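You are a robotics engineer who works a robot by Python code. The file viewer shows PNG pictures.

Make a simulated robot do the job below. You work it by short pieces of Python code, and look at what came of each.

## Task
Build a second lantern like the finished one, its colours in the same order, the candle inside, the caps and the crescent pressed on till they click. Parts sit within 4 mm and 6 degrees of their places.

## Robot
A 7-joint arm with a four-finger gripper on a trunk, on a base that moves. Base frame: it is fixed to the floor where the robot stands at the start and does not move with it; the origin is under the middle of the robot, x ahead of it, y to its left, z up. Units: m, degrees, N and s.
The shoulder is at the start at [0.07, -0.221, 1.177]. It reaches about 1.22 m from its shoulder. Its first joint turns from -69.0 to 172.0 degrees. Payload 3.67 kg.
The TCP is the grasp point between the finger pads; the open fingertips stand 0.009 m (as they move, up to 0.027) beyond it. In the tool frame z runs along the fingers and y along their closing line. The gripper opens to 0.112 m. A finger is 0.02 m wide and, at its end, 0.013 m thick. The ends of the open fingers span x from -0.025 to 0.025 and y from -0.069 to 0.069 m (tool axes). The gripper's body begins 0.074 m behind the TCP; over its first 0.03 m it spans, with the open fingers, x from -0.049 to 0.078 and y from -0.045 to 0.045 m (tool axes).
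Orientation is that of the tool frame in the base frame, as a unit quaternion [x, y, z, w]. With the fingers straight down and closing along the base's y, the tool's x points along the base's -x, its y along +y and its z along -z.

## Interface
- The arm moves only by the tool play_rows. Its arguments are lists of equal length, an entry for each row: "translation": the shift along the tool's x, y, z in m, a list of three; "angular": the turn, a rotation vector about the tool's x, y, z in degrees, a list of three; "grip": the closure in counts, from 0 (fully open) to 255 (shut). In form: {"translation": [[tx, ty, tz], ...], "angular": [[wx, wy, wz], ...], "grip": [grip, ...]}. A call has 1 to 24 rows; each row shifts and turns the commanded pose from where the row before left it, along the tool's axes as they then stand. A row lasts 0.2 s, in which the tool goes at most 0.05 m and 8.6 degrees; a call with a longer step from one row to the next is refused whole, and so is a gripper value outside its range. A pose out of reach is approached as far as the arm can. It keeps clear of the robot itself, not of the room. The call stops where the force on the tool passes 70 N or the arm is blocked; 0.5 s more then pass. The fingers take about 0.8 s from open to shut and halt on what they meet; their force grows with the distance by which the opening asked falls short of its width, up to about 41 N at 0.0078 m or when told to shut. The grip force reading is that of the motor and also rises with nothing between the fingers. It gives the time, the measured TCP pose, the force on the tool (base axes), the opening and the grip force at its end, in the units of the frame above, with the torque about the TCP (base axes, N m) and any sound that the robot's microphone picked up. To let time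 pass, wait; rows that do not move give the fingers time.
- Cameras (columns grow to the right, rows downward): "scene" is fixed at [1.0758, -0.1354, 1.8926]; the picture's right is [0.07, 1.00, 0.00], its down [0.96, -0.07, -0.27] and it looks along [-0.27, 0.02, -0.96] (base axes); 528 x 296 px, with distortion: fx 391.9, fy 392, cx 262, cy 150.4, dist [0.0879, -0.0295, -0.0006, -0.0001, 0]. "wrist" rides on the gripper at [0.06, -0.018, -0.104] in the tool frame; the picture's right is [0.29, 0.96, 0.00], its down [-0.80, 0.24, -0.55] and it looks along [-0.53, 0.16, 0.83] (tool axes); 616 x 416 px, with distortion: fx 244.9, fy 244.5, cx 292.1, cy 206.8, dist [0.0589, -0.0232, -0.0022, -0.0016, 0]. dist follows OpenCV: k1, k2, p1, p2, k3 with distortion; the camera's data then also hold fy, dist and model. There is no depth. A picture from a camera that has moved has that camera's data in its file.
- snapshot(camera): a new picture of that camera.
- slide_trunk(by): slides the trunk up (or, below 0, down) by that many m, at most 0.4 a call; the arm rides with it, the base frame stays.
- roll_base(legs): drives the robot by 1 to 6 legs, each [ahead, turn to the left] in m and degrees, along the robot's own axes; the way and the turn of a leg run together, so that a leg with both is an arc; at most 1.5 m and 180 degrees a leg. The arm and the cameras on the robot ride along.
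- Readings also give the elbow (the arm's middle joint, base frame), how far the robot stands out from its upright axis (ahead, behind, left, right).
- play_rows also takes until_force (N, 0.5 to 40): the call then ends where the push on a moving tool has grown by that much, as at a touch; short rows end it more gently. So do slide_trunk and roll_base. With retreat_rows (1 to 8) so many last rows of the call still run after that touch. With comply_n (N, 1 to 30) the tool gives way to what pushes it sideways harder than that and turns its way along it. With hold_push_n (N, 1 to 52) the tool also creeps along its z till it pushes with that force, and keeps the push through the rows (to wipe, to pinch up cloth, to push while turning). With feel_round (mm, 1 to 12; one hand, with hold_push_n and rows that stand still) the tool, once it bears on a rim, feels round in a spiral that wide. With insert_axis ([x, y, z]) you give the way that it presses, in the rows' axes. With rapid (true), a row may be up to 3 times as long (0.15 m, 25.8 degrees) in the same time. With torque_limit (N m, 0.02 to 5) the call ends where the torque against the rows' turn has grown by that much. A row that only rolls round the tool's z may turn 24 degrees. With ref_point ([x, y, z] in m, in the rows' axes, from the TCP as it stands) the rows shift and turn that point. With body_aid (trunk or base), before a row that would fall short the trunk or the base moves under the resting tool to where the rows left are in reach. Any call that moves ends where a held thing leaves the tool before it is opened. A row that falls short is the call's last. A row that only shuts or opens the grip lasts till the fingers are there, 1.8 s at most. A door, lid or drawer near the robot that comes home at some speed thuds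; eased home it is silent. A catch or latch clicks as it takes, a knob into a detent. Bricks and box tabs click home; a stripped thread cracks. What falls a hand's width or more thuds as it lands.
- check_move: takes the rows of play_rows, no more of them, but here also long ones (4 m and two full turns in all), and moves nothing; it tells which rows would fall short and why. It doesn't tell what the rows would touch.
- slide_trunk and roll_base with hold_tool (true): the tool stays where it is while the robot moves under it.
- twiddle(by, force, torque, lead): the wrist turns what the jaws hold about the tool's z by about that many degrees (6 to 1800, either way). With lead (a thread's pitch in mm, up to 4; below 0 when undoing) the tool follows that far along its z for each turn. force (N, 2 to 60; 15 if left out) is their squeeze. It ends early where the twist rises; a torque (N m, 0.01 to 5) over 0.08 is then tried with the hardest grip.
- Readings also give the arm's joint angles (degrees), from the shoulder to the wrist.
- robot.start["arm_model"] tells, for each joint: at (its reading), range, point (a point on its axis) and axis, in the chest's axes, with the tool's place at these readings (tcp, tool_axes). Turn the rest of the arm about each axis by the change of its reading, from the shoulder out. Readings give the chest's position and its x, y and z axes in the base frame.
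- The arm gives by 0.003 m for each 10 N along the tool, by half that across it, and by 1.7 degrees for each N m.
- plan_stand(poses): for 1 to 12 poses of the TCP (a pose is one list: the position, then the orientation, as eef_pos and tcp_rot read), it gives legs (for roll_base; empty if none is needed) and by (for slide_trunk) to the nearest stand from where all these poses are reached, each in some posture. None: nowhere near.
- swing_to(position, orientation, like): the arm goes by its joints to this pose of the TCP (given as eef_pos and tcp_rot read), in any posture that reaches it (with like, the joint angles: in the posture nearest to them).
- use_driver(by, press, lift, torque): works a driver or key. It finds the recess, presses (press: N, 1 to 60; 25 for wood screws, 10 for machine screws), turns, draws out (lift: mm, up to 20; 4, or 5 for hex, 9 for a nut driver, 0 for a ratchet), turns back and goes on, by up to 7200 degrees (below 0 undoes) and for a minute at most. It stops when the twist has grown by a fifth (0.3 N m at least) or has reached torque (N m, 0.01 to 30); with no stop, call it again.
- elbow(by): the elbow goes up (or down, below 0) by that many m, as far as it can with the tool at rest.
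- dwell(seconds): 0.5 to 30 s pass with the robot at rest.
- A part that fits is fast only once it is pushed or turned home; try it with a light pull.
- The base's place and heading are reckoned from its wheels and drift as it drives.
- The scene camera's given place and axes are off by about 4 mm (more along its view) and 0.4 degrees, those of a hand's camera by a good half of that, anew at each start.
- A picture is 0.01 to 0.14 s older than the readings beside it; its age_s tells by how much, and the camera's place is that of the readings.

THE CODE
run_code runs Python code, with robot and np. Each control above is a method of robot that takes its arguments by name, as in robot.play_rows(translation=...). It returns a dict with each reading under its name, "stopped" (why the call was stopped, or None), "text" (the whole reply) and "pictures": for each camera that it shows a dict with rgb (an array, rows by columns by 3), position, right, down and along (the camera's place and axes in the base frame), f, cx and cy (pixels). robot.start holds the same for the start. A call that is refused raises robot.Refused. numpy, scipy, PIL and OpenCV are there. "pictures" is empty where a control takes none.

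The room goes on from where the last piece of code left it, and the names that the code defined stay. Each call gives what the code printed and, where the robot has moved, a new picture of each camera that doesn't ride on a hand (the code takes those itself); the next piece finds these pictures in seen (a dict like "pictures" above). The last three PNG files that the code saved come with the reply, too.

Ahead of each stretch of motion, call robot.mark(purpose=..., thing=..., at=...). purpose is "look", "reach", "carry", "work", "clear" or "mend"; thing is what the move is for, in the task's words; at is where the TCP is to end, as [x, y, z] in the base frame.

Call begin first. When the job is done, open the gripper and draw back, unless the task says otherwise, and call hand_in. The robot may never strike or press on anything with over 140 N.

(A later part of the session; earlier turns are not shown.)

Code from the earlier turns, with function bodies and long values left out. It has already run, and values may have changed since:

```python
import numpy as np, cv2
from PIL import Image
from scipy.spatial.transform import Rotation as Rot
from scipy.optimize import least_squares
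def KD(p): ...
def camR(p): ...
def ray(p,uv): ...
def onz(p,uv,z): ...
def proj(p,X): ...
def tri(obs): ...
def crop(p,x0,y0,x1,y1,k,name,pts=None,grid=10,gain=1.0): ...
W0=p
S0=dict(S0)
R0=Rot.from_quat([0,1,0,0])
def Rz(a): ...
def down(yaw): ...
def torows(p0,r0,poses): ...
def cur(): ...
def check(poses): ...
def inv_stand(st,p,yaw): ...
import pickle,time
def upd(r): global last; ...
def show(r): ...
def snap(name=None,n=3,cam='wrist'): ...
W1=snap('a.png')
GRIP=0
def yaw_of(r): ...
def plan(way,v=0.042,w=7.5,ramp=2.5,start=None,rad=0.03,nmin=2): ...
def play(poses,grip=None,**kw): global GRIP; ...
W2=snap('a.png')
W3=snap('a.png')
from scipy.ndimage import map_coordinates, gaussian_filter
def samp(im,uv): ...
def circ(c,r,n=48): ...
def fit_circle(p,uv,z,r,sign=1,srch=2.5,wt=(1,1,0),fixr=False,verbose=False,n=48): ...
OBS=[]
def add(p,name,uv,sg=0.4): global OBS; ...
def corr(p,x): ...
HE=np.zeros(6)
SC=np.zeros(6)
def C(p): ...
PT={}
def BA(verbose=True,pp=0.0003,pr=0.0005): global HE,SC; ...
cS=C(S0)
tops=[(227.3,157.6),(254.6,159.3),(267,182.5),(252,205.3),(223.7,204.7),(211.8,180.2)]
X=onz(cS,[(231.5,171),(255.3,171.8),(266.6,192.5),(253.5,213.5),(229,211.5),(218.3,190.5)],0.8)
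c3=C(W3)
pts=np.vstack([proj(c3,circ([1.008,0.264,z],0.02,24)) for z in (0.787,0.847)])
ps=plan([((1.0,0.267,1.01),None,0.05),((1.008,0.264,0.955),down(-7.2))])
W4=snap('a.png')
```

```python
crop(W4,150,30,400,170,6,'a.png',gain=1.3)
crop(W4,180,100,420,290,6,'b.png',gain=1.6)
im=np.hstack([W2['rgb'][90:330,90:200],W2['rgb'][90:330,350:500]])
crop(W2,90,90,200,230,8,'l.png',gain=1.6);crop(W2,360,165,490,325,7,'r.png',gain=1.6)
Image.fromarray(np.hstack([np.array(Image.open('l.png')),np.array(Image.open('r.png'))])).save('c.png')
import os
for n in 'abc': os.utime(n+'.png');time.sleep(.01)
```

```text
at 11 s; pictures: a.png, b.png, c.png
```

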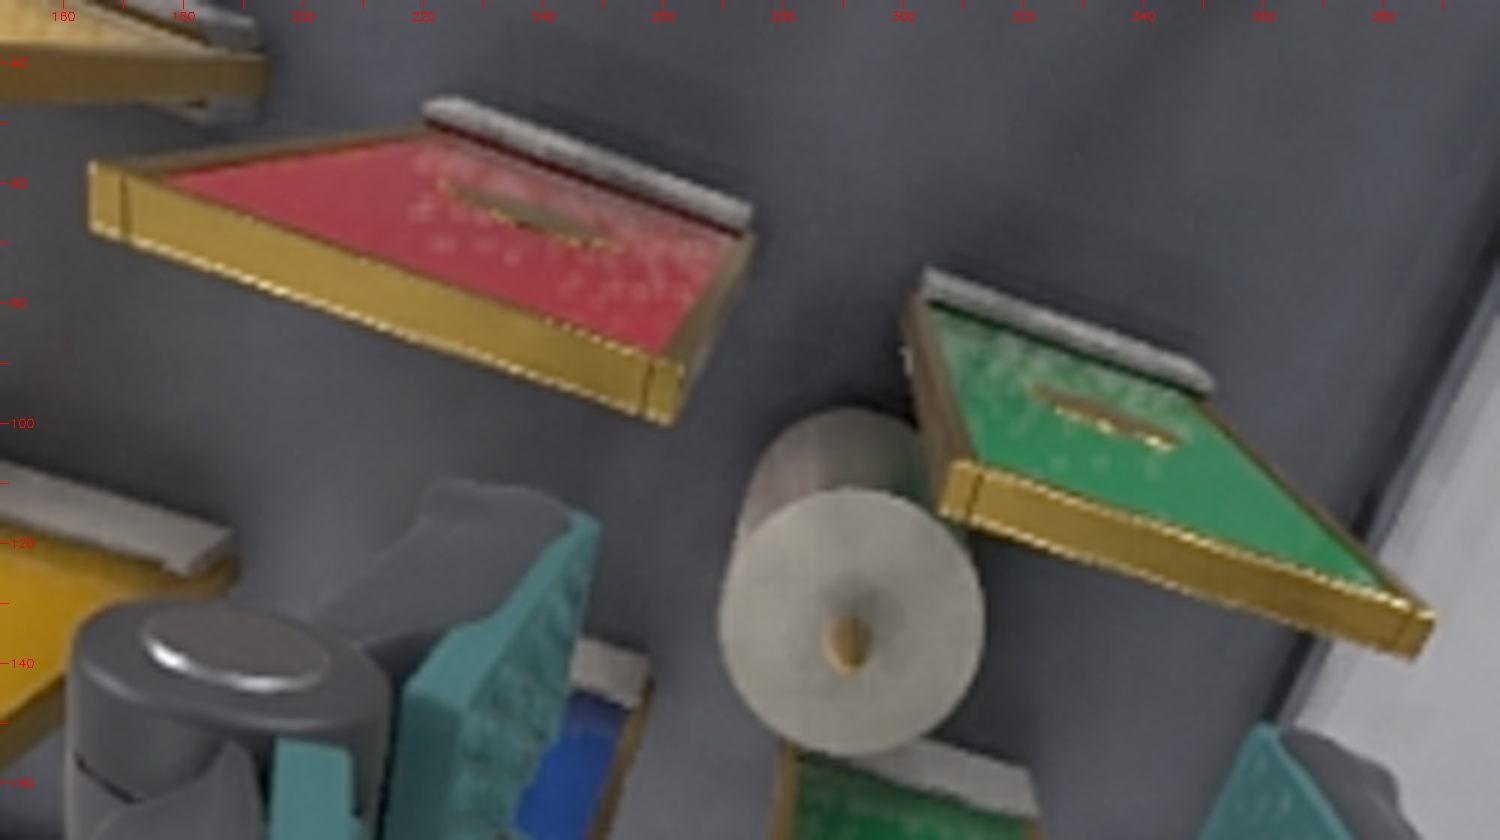

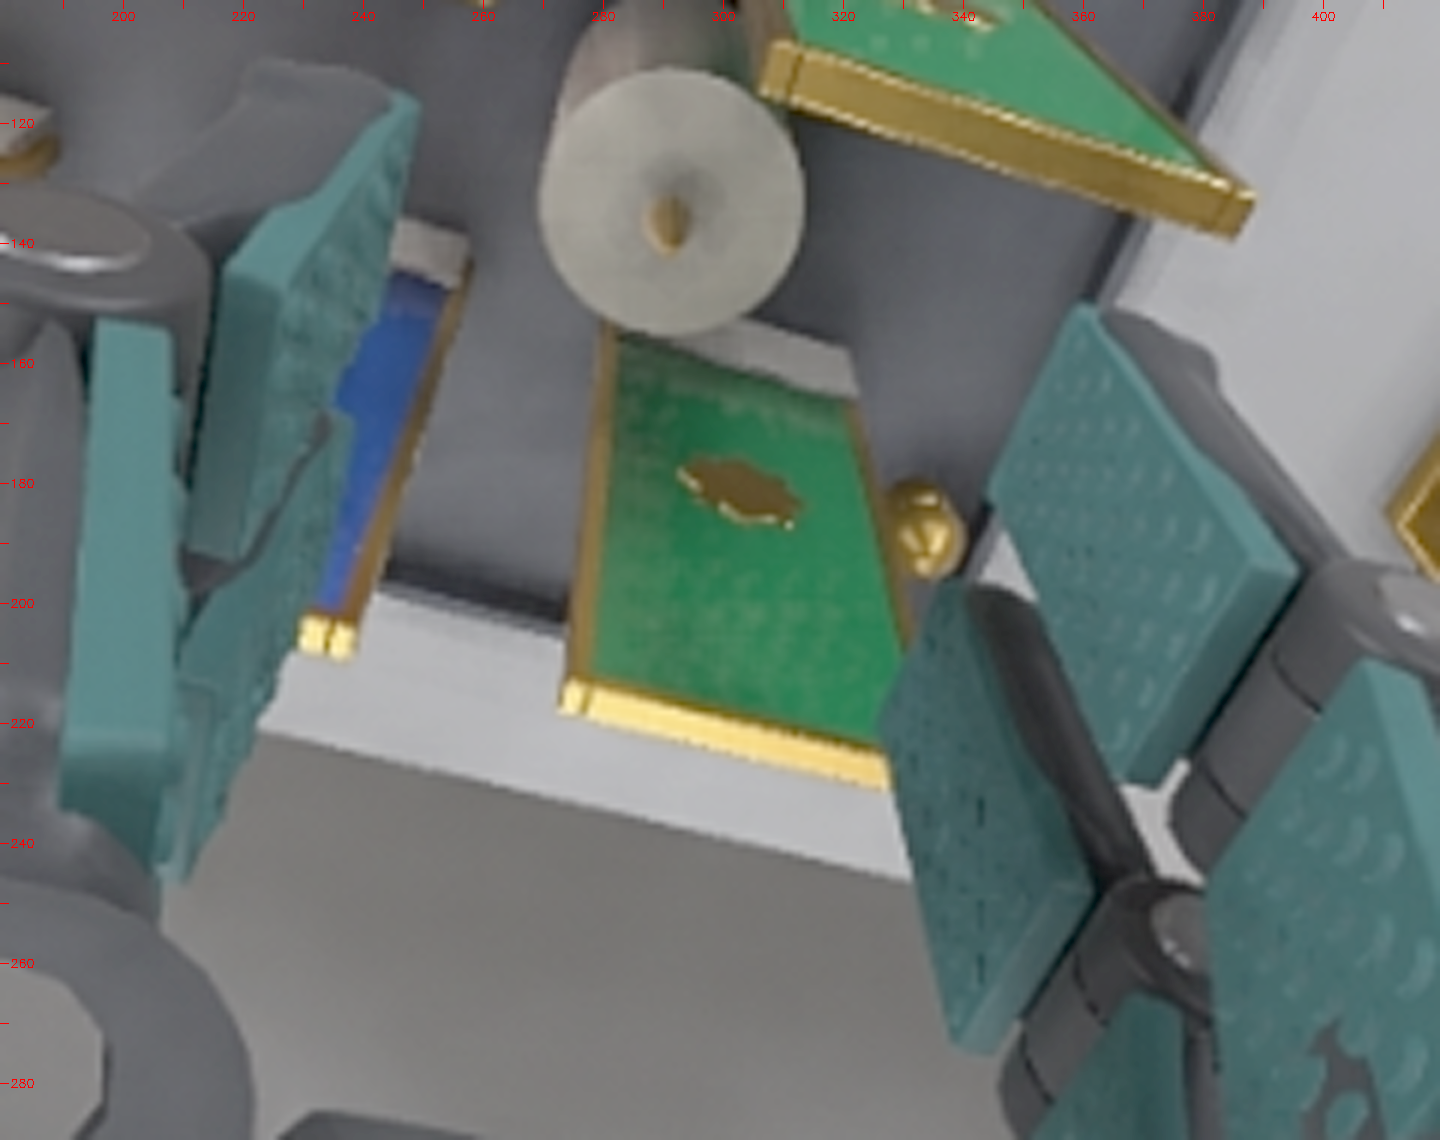

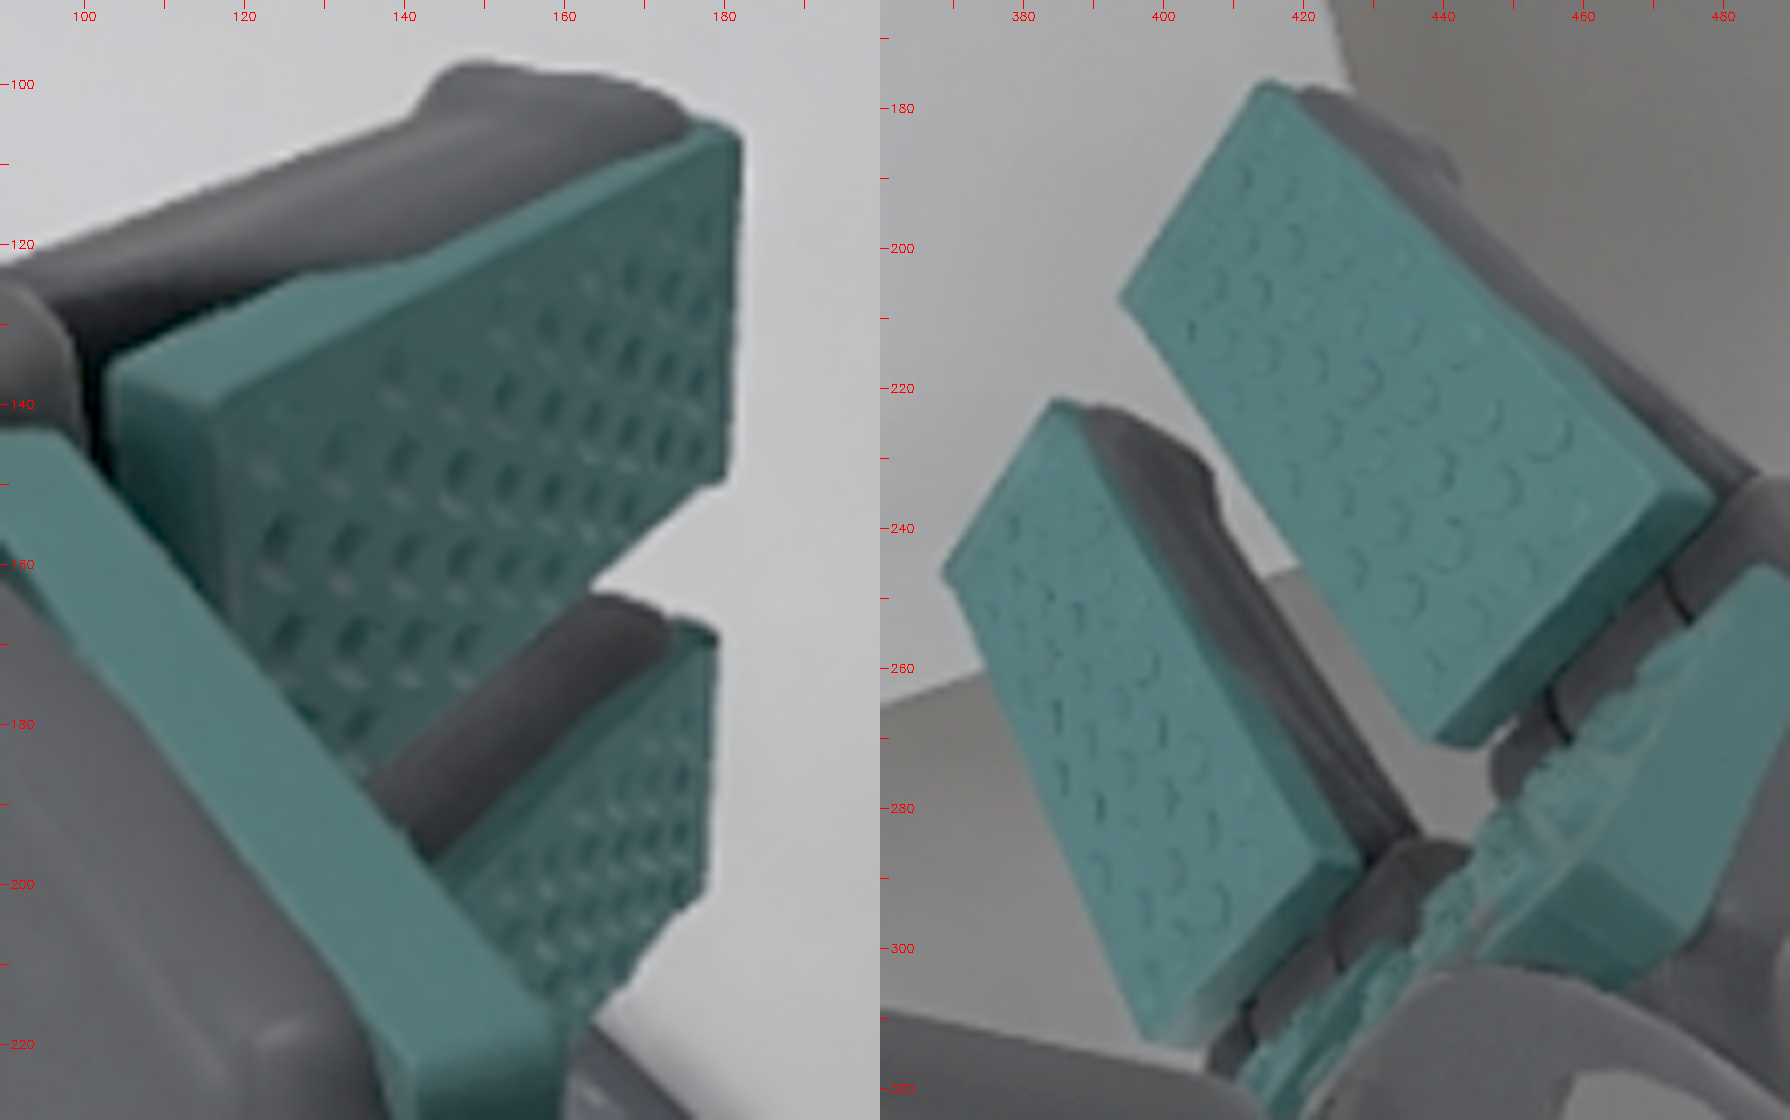

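```python
# nominal mount (mean over pictures)
def mount(ps):
    t=np.mean([Rot.from_quat(p['q']).inv().apply(p['position']-p['tcp']) for p in ps],0)
    R=Rot.concatenate([Rot.from_quat(p['q']).inv()*Rot.from_matrix(camR(p)) for p in ps]).mean();return t,R
tn,Rn=mount([W0,W1,W2,W3,W4]);print(tn,Rn.as_matrix().T)
def toolcam(x):
    q=dict(W4);q['position']=tn;q['right'],q['down'],q['along']=Rn.as_matrix().T;return corr(q,x)
FO=[] # w, side, xi (0 near outer..3 far outer), base?, uv
for sd,xi,b,uv in [(-1,0,0,(182.2,106)),(-1,1,0,(180,149.5)),(-1,2,0,(179.3,168.7)),(-1,3,0,(177.6,201.5)),(-1,0,1,(116.5,140.5)),(1,0,0,(413.5,176.2)),(1,1,0,(393.4,207)),(1,2,0,(384,221.6)),(1,3,0,(368.3,246.2)),(1,0,1,(470.5,234)),(1,1,1,(437.5,270.3)),(1,2,1,(421.5,287)),(1,3,1,(398,313))]: FO.append((0.112,sd,xi,b,uv))
for sd,xi,b,uv in [(-1,0,0,(249.3,116.8)),(-1,2,0,(237.5,169)),(-1,0,1,(225.5,147.5)),(1,0,0,(359.3,150.2)),(1,1,0,(343.8,182)),(1,2,0,(336.5,196.7)),(1,3,0,(325.3,220.5)),(1,0,1,(388,194)),(1,1,1,(366,229.5)),(1,2,1,(356,246)),(1,3,1,(338.5,274))]: FO.append((0.0592,sd,xi,b,uv))
def fingerfit():
    ws=sorted({o[0] for o in FO},reverse=True)
    def f(x):
        c=toolcam(x[:6]);a,b,L=x[6:9];r=[x[:3]/.0025,x[3:6]/.005,[(a-.025)/.0005,(x[9]-.009)/.0005]]
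        for i,w in enumerate(ws): r.append([x[10+3*i]/.0007,x[11+3*i]/.002])
        for w,sd,xi,bs,uv in FO:
            i=ws.index(w);X=[[a,b,-b,-a][xi],sd*(w/2+x[10+3*i]+bs*x[11+3*i]),x[9+3*i]-bs*L]
            r.append((proj(c,X)-uv)/.5)
        return np.concatenate(r)
    o=least_squares(f,np.r_[np.zeros(6),.025,.005,.03,np.tile([.015,0,0],len(ws))],x_scale=1e-3,loss='soft_l1',f_scale=2)
    sd=np.sqrt(np.diag(np.linalg.inv(o.jac.T@o.jac)))
    print(2*o.cost,len(FO)*2,ws);print(o.x*1e3);print(sd*1e3);return o.x
xf=fingerfit()
add(W4,'N1a',(164.3,62.3),.5);add(W4,'N1b',(262.3,95.7),.5);add(W4,'N2a',(307,110.5),.5);add(W4,'N2b',(386.8,135.7),.5)
add(W4,'F2a',(273,215),.5);add(W4,'F1b',(238.5,206),.5)
add(W4,'N0b',(108.3,42.5),.7);add(W4,'F0a',(30.5,154.8),.7);add(W4,'F0b',(121.7,177.8),.7)
for k,uv in {1:(97.5,112),2:(38.7,126.8)}.items():
    q,rr,e=fit_circle(C(W4),uv,0.792,0.0036,sign=-1,srch=2);print('H',k,q,round(rr,5),round(e,2));add(W4,'H%d'%k,q,0.25)
q,rr,e=fit_circle(C(W4),(291.3,133),0.847,0.019,srch=2);print(q,rr,e);add(W4,'cand',q,.25)
q,rr,e=fit_circle(cS,(419.5,221.3),0.847,0.019,srch=1.5);add(S0,'cand',q,.3)
OBS=[o for o in OBS if not(o[0] is S0 and o[1] in('T5','wick')) and not(o[0] is W1 and o[1] in('T5','T4'))]
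add(S0,'T5',(444.3,171),.5)
BA()
```

```text
[ 0.0619 -0.0191 -0.1044] [[ 0.2884  0.9575 -0.0001]
 [-0.7973  0.2401 -0.5538]
 [-0.5302  0.1598  0.8327]]
34.05790314908246 48 [0.112, 0.0592]
[-0.253   0.0484  1.8978 -2.149   5.1078 -0.655  24.6933  5.21   44.2042  8.9419  0.2623  1.7153 24.967   0.6071  1.7254]
[0.3098 0.4733 1.2328 2.7985 2.3511 1.1386 0.242  0.1032 0.4724 0.4939 0.5218 0.1951 0.5663 0.3107 0.1954]
H 1 [ 97.5982 112.4219] 0.0037 0.11
H 2 [ 38.6131 126.9318] 0.00367 0.07
[291.4931 134.4209] 0.018859857132843376 0.14719373621629936
chi2 1293.7776255616373 dof 63
HE [-0.9745 -1.0367 -0.0722  6.4613  4.0861 -0.9081] sd [1.6887 2.1985 2.22   3.4378 2.0903 2.7141]
SC [-9.2248 -7.4183 -3.0485 -3.3226 -6.1728 17.3973]
F0a [1.0255 0.1063 0.9109] [1.8 1.9 2.8] [[0.2, -0.9], [0.3, -0.2], [-0.6, -0.1]]
F0b [1.0314 0.1567 0.9122] [1.7 1.7 2.9] [[0.3, -0.8], [0.0, -0.1], [-0.3, -0.0]]
F1a [1.0361 0.1806 0.9109] [1.7 1.6 3. ] [[0.2, -0.1], [0.0, 0.2], [0.3, 0.3]]
F1b [1.0401 0.2307 0.9128] [2.  1.5 3.4] [[0.3, -0.5], [-0.0, -0.4], [-0.2, 0.1]]
F2a [1.0444 0.2556 0.9116] [2.  1.4 3.3] [[0.1, -0.3], [0.3, -0.0], [-0.1, -0.1]]
F2b [1.0508 0.3051 0.9115] [2.2 1.5 3.5] [[0.1, -0.1], [0.2, 0.0]]
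H0 [0.9273 0.0216 0.7881] [2.1 2.1 3.1] [[0.0, -0.1], [0.5, 0.5], [-0.1, -0.0]]
H1 [0.9772 0.0769 0.7802] [7.3 2.4 3.3] [[-5.1, 3.1], [0.3, 3.4], [-0.3, -65.1]]
H2 [1.0363 0.0553 0.8433] [1.8 1.9 2.9] [[-0.3, 4.4], [-0.8, -0.6], [-0.4, -0.6]]
H3 [1.063  0.0045 0.7883] [1.9 2.1 6.8] [[-0.0, 0.1], [-0.0, 0.0]]
H4 [ 1.0217 -0.0498  0.7886] [2.  2.2 9.9] [[-0.1, 0.1], [-0.0, 0.0]]
H5 [ 0.9537 -0.0413  0.7882] [2.1 2.2 3.1] [[0.0, -0.1], [0.6, 0.5], [0.0, 0.0]]
N0a [0.953  0.1134 0.9156] [2.1 3.8 6.8] [[0.0, 0.0], [0.0, 0.3]]
N0b [0.9572 0.165  0.9113] [1.9 1.9 2.8] [[0.5, -0.3], [-0.5, -0.1], [-0.5, -0.6]]
N1a [0.9607 0.19   0.911 ] [1.9 1.7 2.9] [[0.1, 0.0], [0.5, -0.7], [0.3, -0.0], [-0.3, -0.6]]
N1b [0.9667 0.24   0.9121] [1.9 1.6 3.1] [[0.1, -0.0], [-0.1, -0.2], [0.0, -0.5]]
N2a [0.9696 0.265  0.9138] [1.9 1.6 3.1] [[0.5, 0.0], [0.9, -0.5], [-0.2, -0.5]]
N2b [0.9758 0.3143 0.9129] [1.9 1.6 2.9] [[0.0, -0.2], [0.2, -0.4], [0.2, -0.2]]
T0 [0.8606 0.0718 0.9139] [2.5 2.3 4.1] [[-0.0, 0.1], [0.0, 0.0]]
T1 [0.8671 0.1212 0.9144] [2.1 1.9 2.7] [[0.0, 0.0], [0.7, 0.6], [-0.1, 0.0]]
T2 [0.8734 0.1709 0.9141] [2.  1.9 2.7] [[0.0, -0.0], [0.5, 0.5], [0.0, 0.1]]
T3 [0.8797 0.2205 0.914 ] [2.  1.8 2.8] [[0.0, 0.0], [0.3, 0.4], [-0.0, 0.1]]
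T4 [0.8859 0.2704 0.9142] [2.  1.7 3.1] [[0.1, 0.2], [0.1, 0.1]]
T5 [0.8922 0.3203 0.9133] [2.1 1.7 3.9] [[0.0, 0.2], [0.1, 0.1]]
cand [1.0057 0.2627 0.8399] [1.8 1.5 3.8] [[0.0, -0.3], [-0.2, -0.1]]
tr2 [1.1267 0.3359 0.7882] [2.3 1.6 4.4] [[0.1, 0.0], [-0.1, -0.0]]
tr3 [ 1.0712 -0.0914  0.7947] [ 2.4  2.3 10.8] [[-0.1, 0.1], [-0.1, -0.0]]
at 11 s; pictures: none, as the robot has not moved
```

```python
OBS=[o for o in OBS if not(o[0] is W4 and o[1] in('H1','H2'))]
add(W4,'H2',(97.5982,112.4219),.25);add(W4,'H3',(38.6131,126.9318),.25)
PT.pop('H1');PT.pop('H2')
def finger_res(he,y):
    ws=sorted({o[0] for o in FO},reverse=True)
    c=toolcam(he);a,b,L=y[:3];r=[[(a-.025)/.0005,(y[3]-.009)/.0005]]
    for i,w in enumerate(ws): r.append([y[4+3*i]/.0007,y[5+3*i]/.002])
    X=[[[a,b,-b,-a][xi],sd*(w/2+y[4+3*ws.index(w)]+bs*y[5+3*ws.index(w)]),y[3+3*ws.index(w)]-bs*L] for w,sd,xi,bs,uv in FO]
    r.append(((proj(c,X)-np.array([o[4] for o in FO]))/.6).ravel())
    return np.concatenate(r)
PD={}
def BA(verbose=True,pp=0.0003,pr=0.0005,only=None):
    global HE,SC,FY
    names=sorted({o[1] for o in OBS if sum(b[1]==o[1] for b in OBS)>1});ob=[o for o in OBS if o[1] in names]
    pics=[]
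    for o in ob:
        if not any(o[0] is q for q in pics): pics.append(o[0])
    X0=[PT[n] if n in PT else tri([(C(o[0]),o[2]) for o in ob if o[1]==n])[0] for n in names]
    grp=[([names.index(o[1]) for o in ob if o[0] is q],np.array([o[2] for o in ob if o[0] is q]),np.array([o[3] for o in ob if o[0] is q])) for q in pics]
    m=len(pics);nf=3+3*len({o[0] for o in FO});k0=12+6*m+nf
    def f(x):
        X=x[k0:].reshape(-1,3);r=[x[:3]/.0025,x[3:6]/.004,x[6:9]/.008,x[9:12]/.01,finger_res(x[:6],x[12+6*m:k0])]
        for i,q in enumerate(pics):
            d=x[12+6*i:18+6*i];r+=[d[:3]/pp,d[3:]/pr]
            c=corr(q,(x[6:12] if q['f']>300 else x[:6])+d);ix,uv,sg=grp[i]
            r.append(((proj(c,X[ix]).reshape(-1,2)-uv)/sg[:,None]).ravel())
        return np.concatenate(r)
    o=least_squares(f,np.r_[HE,SC,np.zeros(6*m),.025,.005,.044,np.tile([.015,0,0],(nf-3)//3),np.ravel(X0)],x_scale=1e-3,loss='soft_l1',f_scale=2)
    x=o.x;HE=x[:6];SC=x[6:12];X=x[k0:].reshape(-1,3);sd=np.sqrt(np.diag(np.linalg.inv(o.jac.T@o.jac)));FY=x[12+6*m:k0]
    for n,v in zip(names,X):PT[n]=v
    print('chi2',2*o.cost,'dof',2*len(ob)-3*len(names)+2*len(FO));print('HE',HE*1e3,'sd',sd[:6]*1e3);print('SC',SC*1e3,'FY',FY*1e3)
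    for i,q in enumerate(pics): PD[id(q)]=x[12+6*i:18+6*i]
    if verbose:
        print('pic shifts',[np.round(PD[id(q)]*1e3,1).tolist() for q in pics])
        for i,n in enumerate(names):
            if only is None or n[0] in only: print(n,X[i],np.round(sd[k0+3*i:k0+3+3*i]*1e3,1),[np.round(proj(C(o[0]),X[i])-o[2],1).tolist() for o in ob if o[1]==n])
BA()
```

```text
chi2 43.71395107971665 dof 111
HE [-0.2281  0.4959  1.8696  1.2151  5.0902 -0.468 ] sd [0.1808 0.4174 1.1965 2.2164 1.2693 1.1755]
SC [-6.0233 -0.2873 -0.4974  0.6677 -5.538  14.7504] FY [24.6447  5.202  44.3933  8.953   0.2909  1.5955 25.031   0.6414  1.6691]
pic shifts [[0.0, -0.1, 0.1, 0.3, -0.1, 0.2], [0.0, -0.1, -0.1, 0.1, 0.0, -0.0], [-0.0, -0.0, -0.0, 0.0, -0.0, 0.0], [0.0, 0.3, -0.0, -0.2, 0.1, -0.2]]
F0a [1.0279 0.1096 0.9121] [0.7 0.8 1.2] [[-0.1, -0.6], [0.4, -0.2], [0.1, 0.7]]
F0b [1.0336 0.1596 0.9137] [0.8 0.7 1.3] [[0.1, -0.6], [0.2, -0.1], [0.1, 0.7]]
F1a [1.0377 0.1829 0.9127] [0.9 0.6 1.4] [[-0.1, -0.2], [-0.0, -0.0], [0.1, 0.2]]
F1b [1.042  0.2326 0.9146] [1.4 0.5 2.1] [[0.1, -0.4], [-0.1, -0.3], [-0.0, 0.7]]
F2a [1.0463 0.2572 0.9135] [1.4 0.4 2.1] [[-0.2, -0.3], [0.1, 0.1], [0.1, 0.5]]
F2b [1.0524 0.3065 0.9136] [1.7 0.7 2.2] [[-0.0, -0.1], [0.0, 0.0]]
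H0 [0.9299 0.0252 0.79  ] [0.8 0.7 1.1] [[0.0, -0.2], [-0.0, -0.1], [0.0, 0.0]]
H1 [0.9711 0.0783 0.7936] [0.9 1.9 6.2] [[0.0, -0.1], [-0.0, 0.0]]
H2 [1.0381 0.0709 0.7898] [0.7 0.7 1.2] [[0.1, -0.3], [-0.0, 0.0], [0.1, 0.5]]
H3 [1.0645 0.0083 0.7894] [0.7 0.8 1.2] [[0.1, -0.3], [-0.1, -0.1], [0.1, 0.5]]
H4 [ 1.0237 -0.0457  0.7882] [0.9 1.  8.4] [[0.0, -0.1], [-0.0, -0.0]]
H5 [ 0.9562 -0.0373  0.79  ] [0.8 0.8 1.2] [[0.0, -0.2], [-0.0, -0.1], [0.1, 0.0]]
N0a [0.9549 0.1164 0.9163] [1.2 3.3 6.2] [[0.0, -0.1], [0.0, 0.1]]
N0b [0.9603 0.1679 0.9127] [0.6 0.7 1.3] [[-0.2, 0.2], [-0.3, 0.1], [0.1, 0.6]]
N1a [0.9637 0.1924 0.9121] [0.6 0.5 1.4] [[0.1, 0.5], [-0.4, -0.5], [0.3, 0.3], [0.1, 0.5]]
N1b [0.97   0.2416 0.912 ] [0.7 0.4 1.9] [[-0.1, 0.0], [-0.5, 0.3], [0.1, 0.5]]
N2a [0.9728 0.2665 0.9137] [0.7 0.4 1.9] [[0.3, -0.0], [0.5, 0.1], [-0.1, 0.5]]
N2b [0.9791 0.3158 0.9126] [0.8 0.6 1.8] [[-0.1, -0.3], [-0.1, 0.2], [0.2, 0.6]]
T0 [0.8635 0.0743 0.9157] [1.5 1.4 3.2] [[-0.0, -0.1], [-0.1, -0.1]]
T1 [0.8697 0.124  0.9154] [0.7 0.5 1. ] [[-0.1, 0.0], [-0.1, -0.3], [-0.1, -0.1]]
T2 [0.8759 0.1733 0.9155] [0.7 0.5 1.1] [[-0.1, -0.1], [-0.1, -0.3], [-0.0, -0.0]]
T3 [0.8822 0.2226 0.9156] [0.6 0.4 1.1] [[-0.1, -0.1], [-0.0, -0.3], [-0.1, 0.0]]
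T4 [0.8883 0.2721 0.9162] [0.7 0.4 1.8] [[-0.0, -0.2], [0.0, 0.1]]
T5 [0.8945 0.3215 0.9157] [0.9 0.6 3. ] [[0.0, -0.2], [0.0, 0.0]]
cand [1.0079 0.2641 0.845 ] [0.8 0.4 2.3] [[0.1, 0.4], [-0.0, -0.0]]
tr2 [1.1272 0.337  0.7928] [1.8 1.1 3. ] [[0.0, -0.1], [-0.0, 0.0]]
tr3 [ 1.0731 -0.0872  0.7945] [ 1.6  1.1 10. ] [[0.0, -0.1], [-0.2, -0.1]]
at 11 s; pictures: none, as the robot has not moved
```

```python
def toolpose(p):
    R=Rot.from_matrix(camR(p))*Rn.inv();return np.array(p['position'])-R.apply(tn),R
def cur(): return toolpose(robot.snapshot(camera='wrist')['pictures']['wrist'])
def where():
    p,R=cur();print('tool',np.round(p,4),'rpy',np.round((R*R0.inv()).as_euler('xyz',degrees=True),2));return p,R
def cnt(w): return int(round(255*(1-w/0.112)))
def grip(g,n=1):
    global GRIP
    r=upd(robot.play_rows(translation=[[0,0,0]]*n,angular=[[0,0,0]]*n,grip=[int(g)]*n));GRIP=int(g);show(r);return r
where()
robot.mark(purpose='reach',thing='the candle',at=[1.008,0.264,0.856])
ps=plan([((1.0083,0.2641,0.935),down(-7.2),0.01),((1.0083,0.2641,0.856),down(-7.2))],v=0.025)
r=play(ps,grip=cnt(0.05));where()
r=grip(cnt(0.031))
W5=snap('a.png')
```

```text
tool [1.006  0.2639 0.9531] rpy [-0.05  0.18 -7.14]
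t 13.1 p [1.0085, 0.2653, 0.8581] rpy [-0.09 -0.35 -7.11] F [0.8, -0.4, 0.3] T [-0.01, 0.03, -0.01] w 0.0503 gf 0.0 stop None ["joints allow a turn about the tool's z of: [170.0, -250.0]"]
tool [1.009  0.2653 0.8572] rpy [ 0.01 -0.38 -7.13]
t 14.1 p [1.008, 0.2652, 0.8581] rpy [-0.09 -0.35 -7.11] F [-0.1, 0.7, 0.3] T [0.03, 0.01, 0.0] w 0.0362 gf 23.9 stop None ['mean force: [-0.24, 0.06, 0.13]', "joints allow a turn about the tool's z of: [170.0, -250.0]"]
pic 4
at 14 s; pictures: scene, a.png
```

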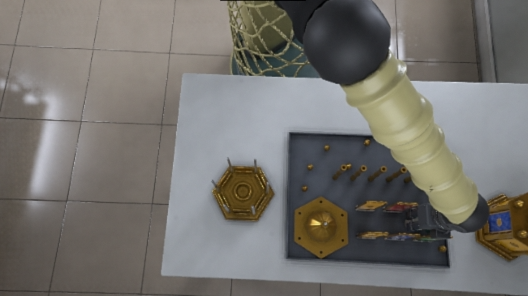

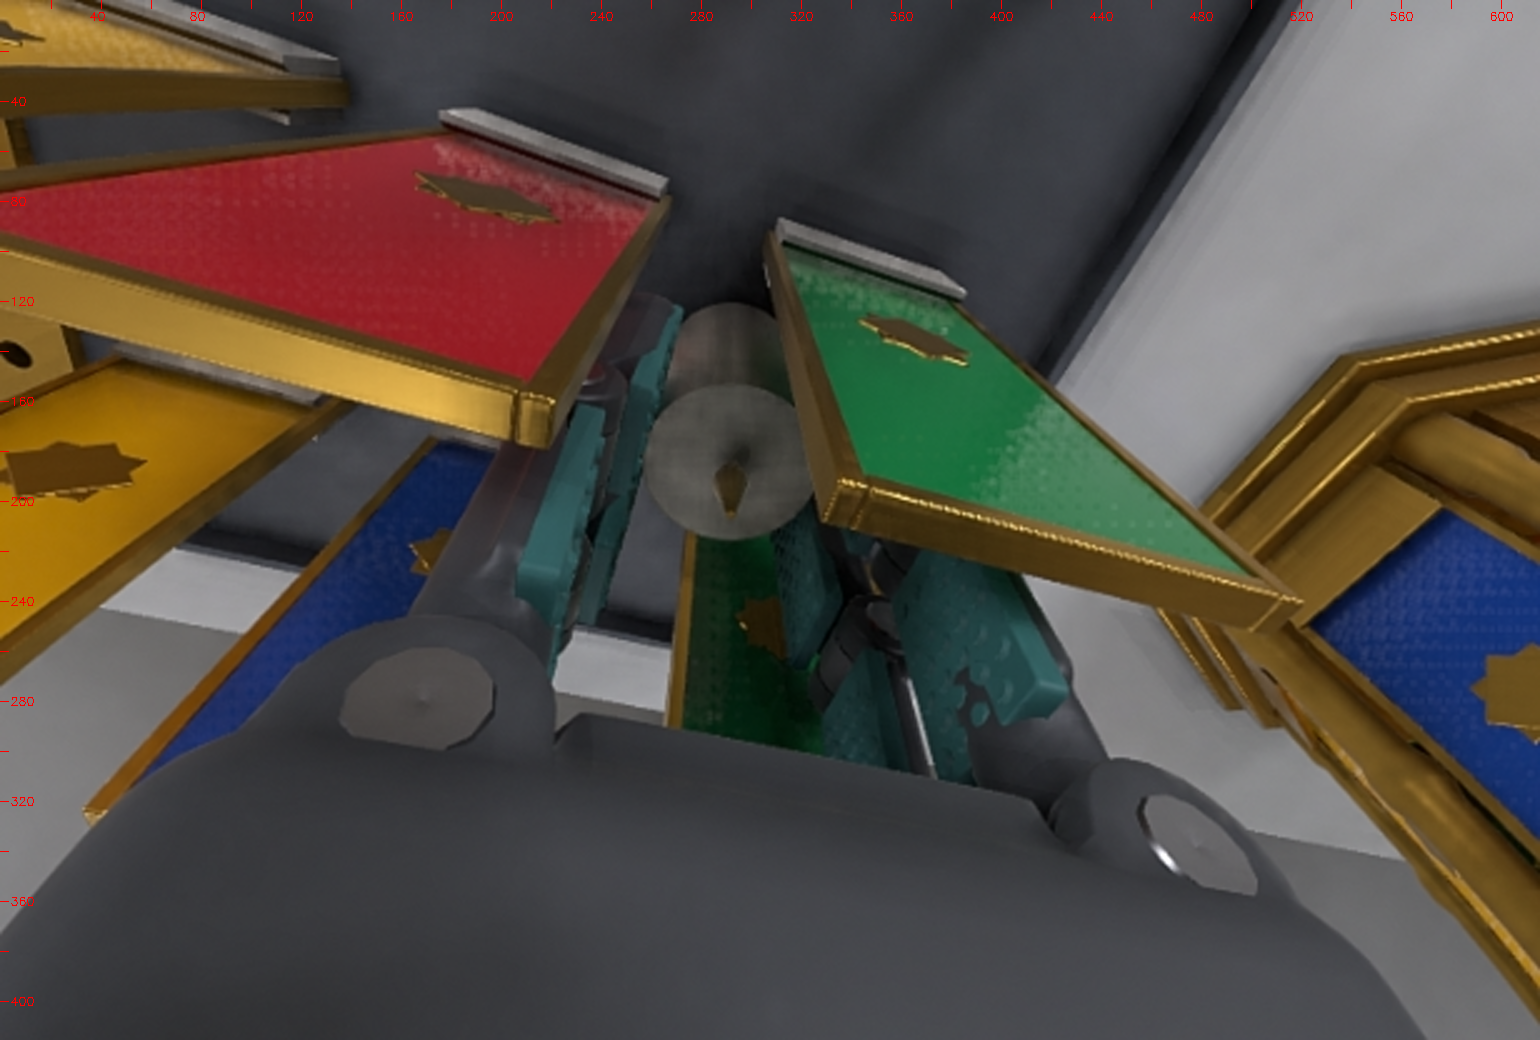

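```python
LOG=[]
_play=play
def play(poses,grip=None,**kw):
    a=cur();r=_play(poses,grip,**kw);b=where();LOG.append((a,poses[-1],b,r['stopped'],r['joint angles']));return r
robot.mark(purpose='carry',thing='the candle',at=[0.8845,-0.189,0.868])
p0,_=cur()
ps=plan([((p0[0],p0[1],1.04),down(-7.2),0.05),((0.895,-0.125,1.04),down(-7.2))])
r=play(ps)
W6=snap('a.png')
```

```text
t 18.1 p [0.892, -0.122, 1.0429] rpy [-0.11 -0.01 -7.57] F [0.7, -0.6, -0.3] T [-0.01, 0.01, -0.01] w 0.0362 gf 23.9 stop None ["joints allow a turn about the tool's z of: [210.0, -220.0]"]
tool [ 0.8917 -0.1227  1.0424] rpy [-0.27  0.07 -7.63]
pic 5
at 18 s; pictures: scene, a.png
```

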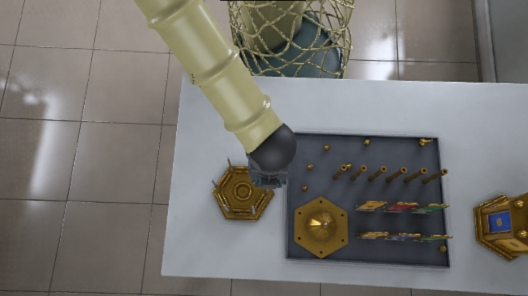

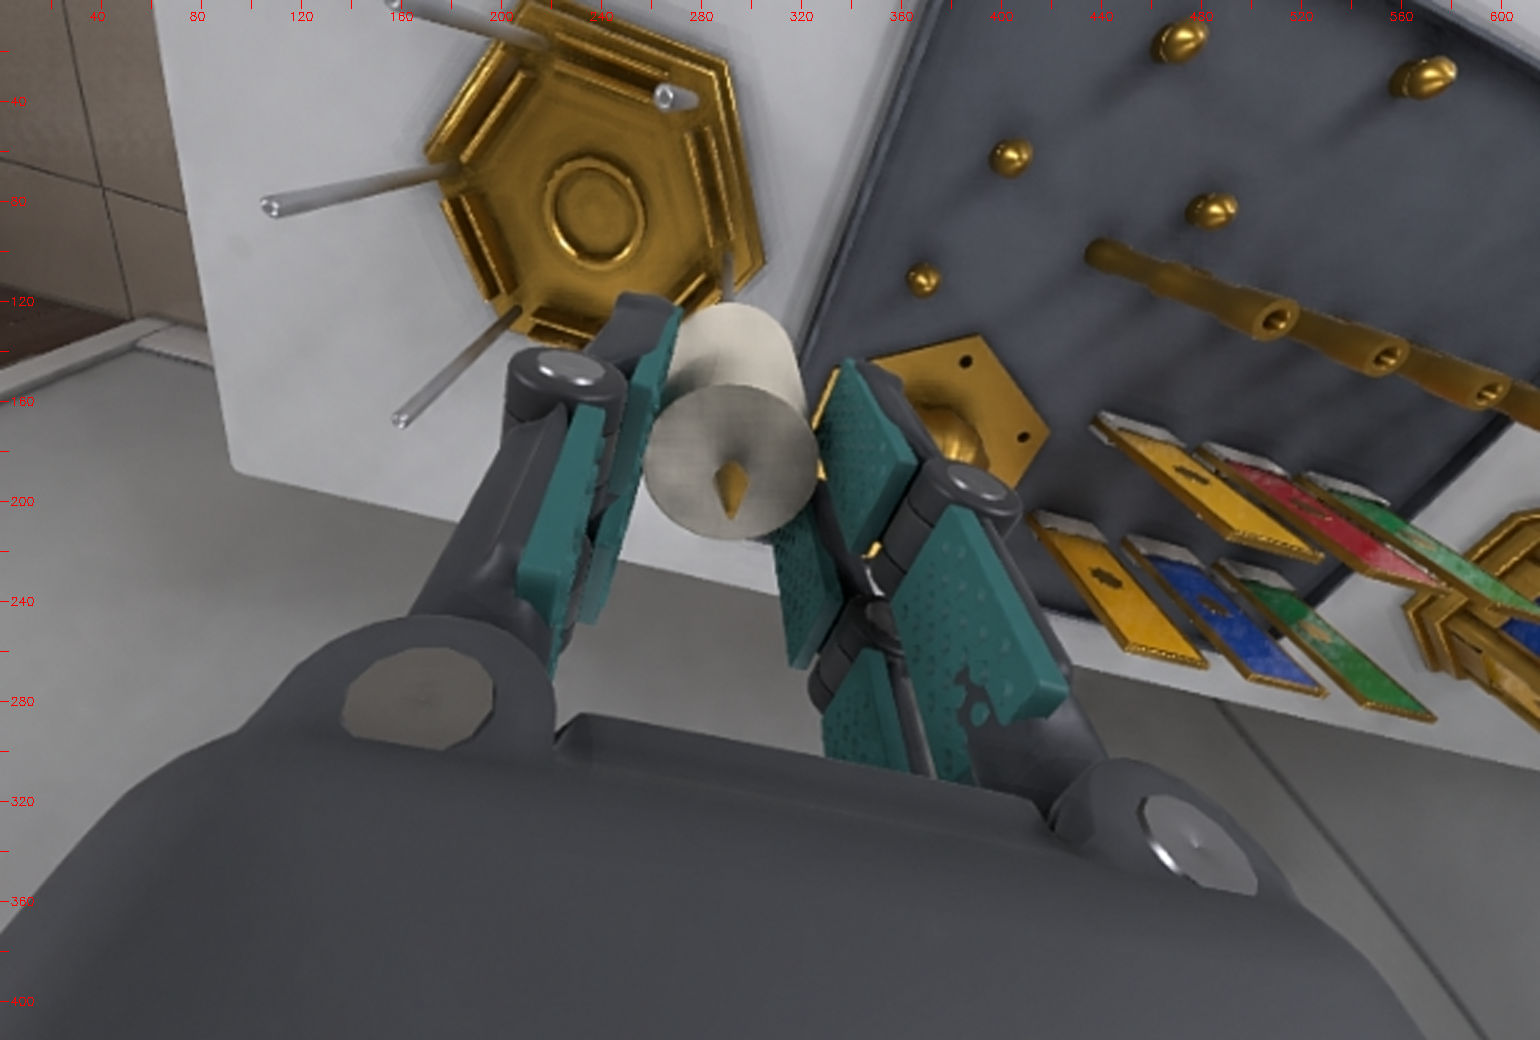

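```python
def rd(p): return p['tcp'],Rot.from_quat(p['q'])
chain=[(rd(W1),(np.array([0.865,0.67,1.04]),down(-52)),W2),(rd(W2),(np.array([0.9,0.3,1.04]),down(-6)),W3),(rd(W3),(np.array([1.008,0.264,0.955]),down(-7.2)),W4),(toolpose(W4),(np.array([1.0083,0.2641,0.856]),down(-7.2)),W5),(LOG[0][0],LOG[0][1],W6)]
def diff(a,b): return np.round((a[0]-b[0])*1e3,1),np.round((a[1]*b[1].inv()).as_rotvec(degrees=True),2)
c=toolpose(W1)
for a,b,p in chain:
    c=(c[0]+c[1].apply(a[1].inv().apply(b[0]-a[0])),c[1]*a[1].inv()*b[1])
    print('persist',diff(toolpose(p),c),' fresh',diff(toolpose(p),b))
crop(W6,95,0,315,180,7,'a.png',gain=1.2)
crop(W6,350,0,600,170,6,'b.png',gain=1.2)
```

```text
persist (array([ 1.8, -2.7, -1.7]), array([-0.05,  0.08, -0.1 ]))  fresh (array([ 1.9, -2.2, -1.9]), array([-0.03, -0.03, -0.1 ]))
persist (array([ 2.6, -0.5, -0.9]), array([0.04, 0.17, 0.17]))  fresh (array([ 1.7,  1.5, -0.1]), array([0.07, 0.06, 0.38]))
persist (array([ 0.5, -0.4, -4.1]), array([0.07, 0.4 , 0.24]))  fresh (array([-2. , -0.1, -1.9]), array([-0.02,  0.18,  0.06]))
persist (array([ 0.1,  0.7, -2.9]), array([0.07, 0.07, 0.32]))  fresh (array([0.2, 1. , 1.2]), array([ 0.  , -0.33,  0.08]))
persist (array([-0.8,  2.1, -0.8]), array([-0.19,  0.17, -0.11]))  fresh (array([-3.3,  2.3,  2.4]), array([-0.26,  0.1 , -0.43]))
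at 18 s; pictures: a.png, b.png
```

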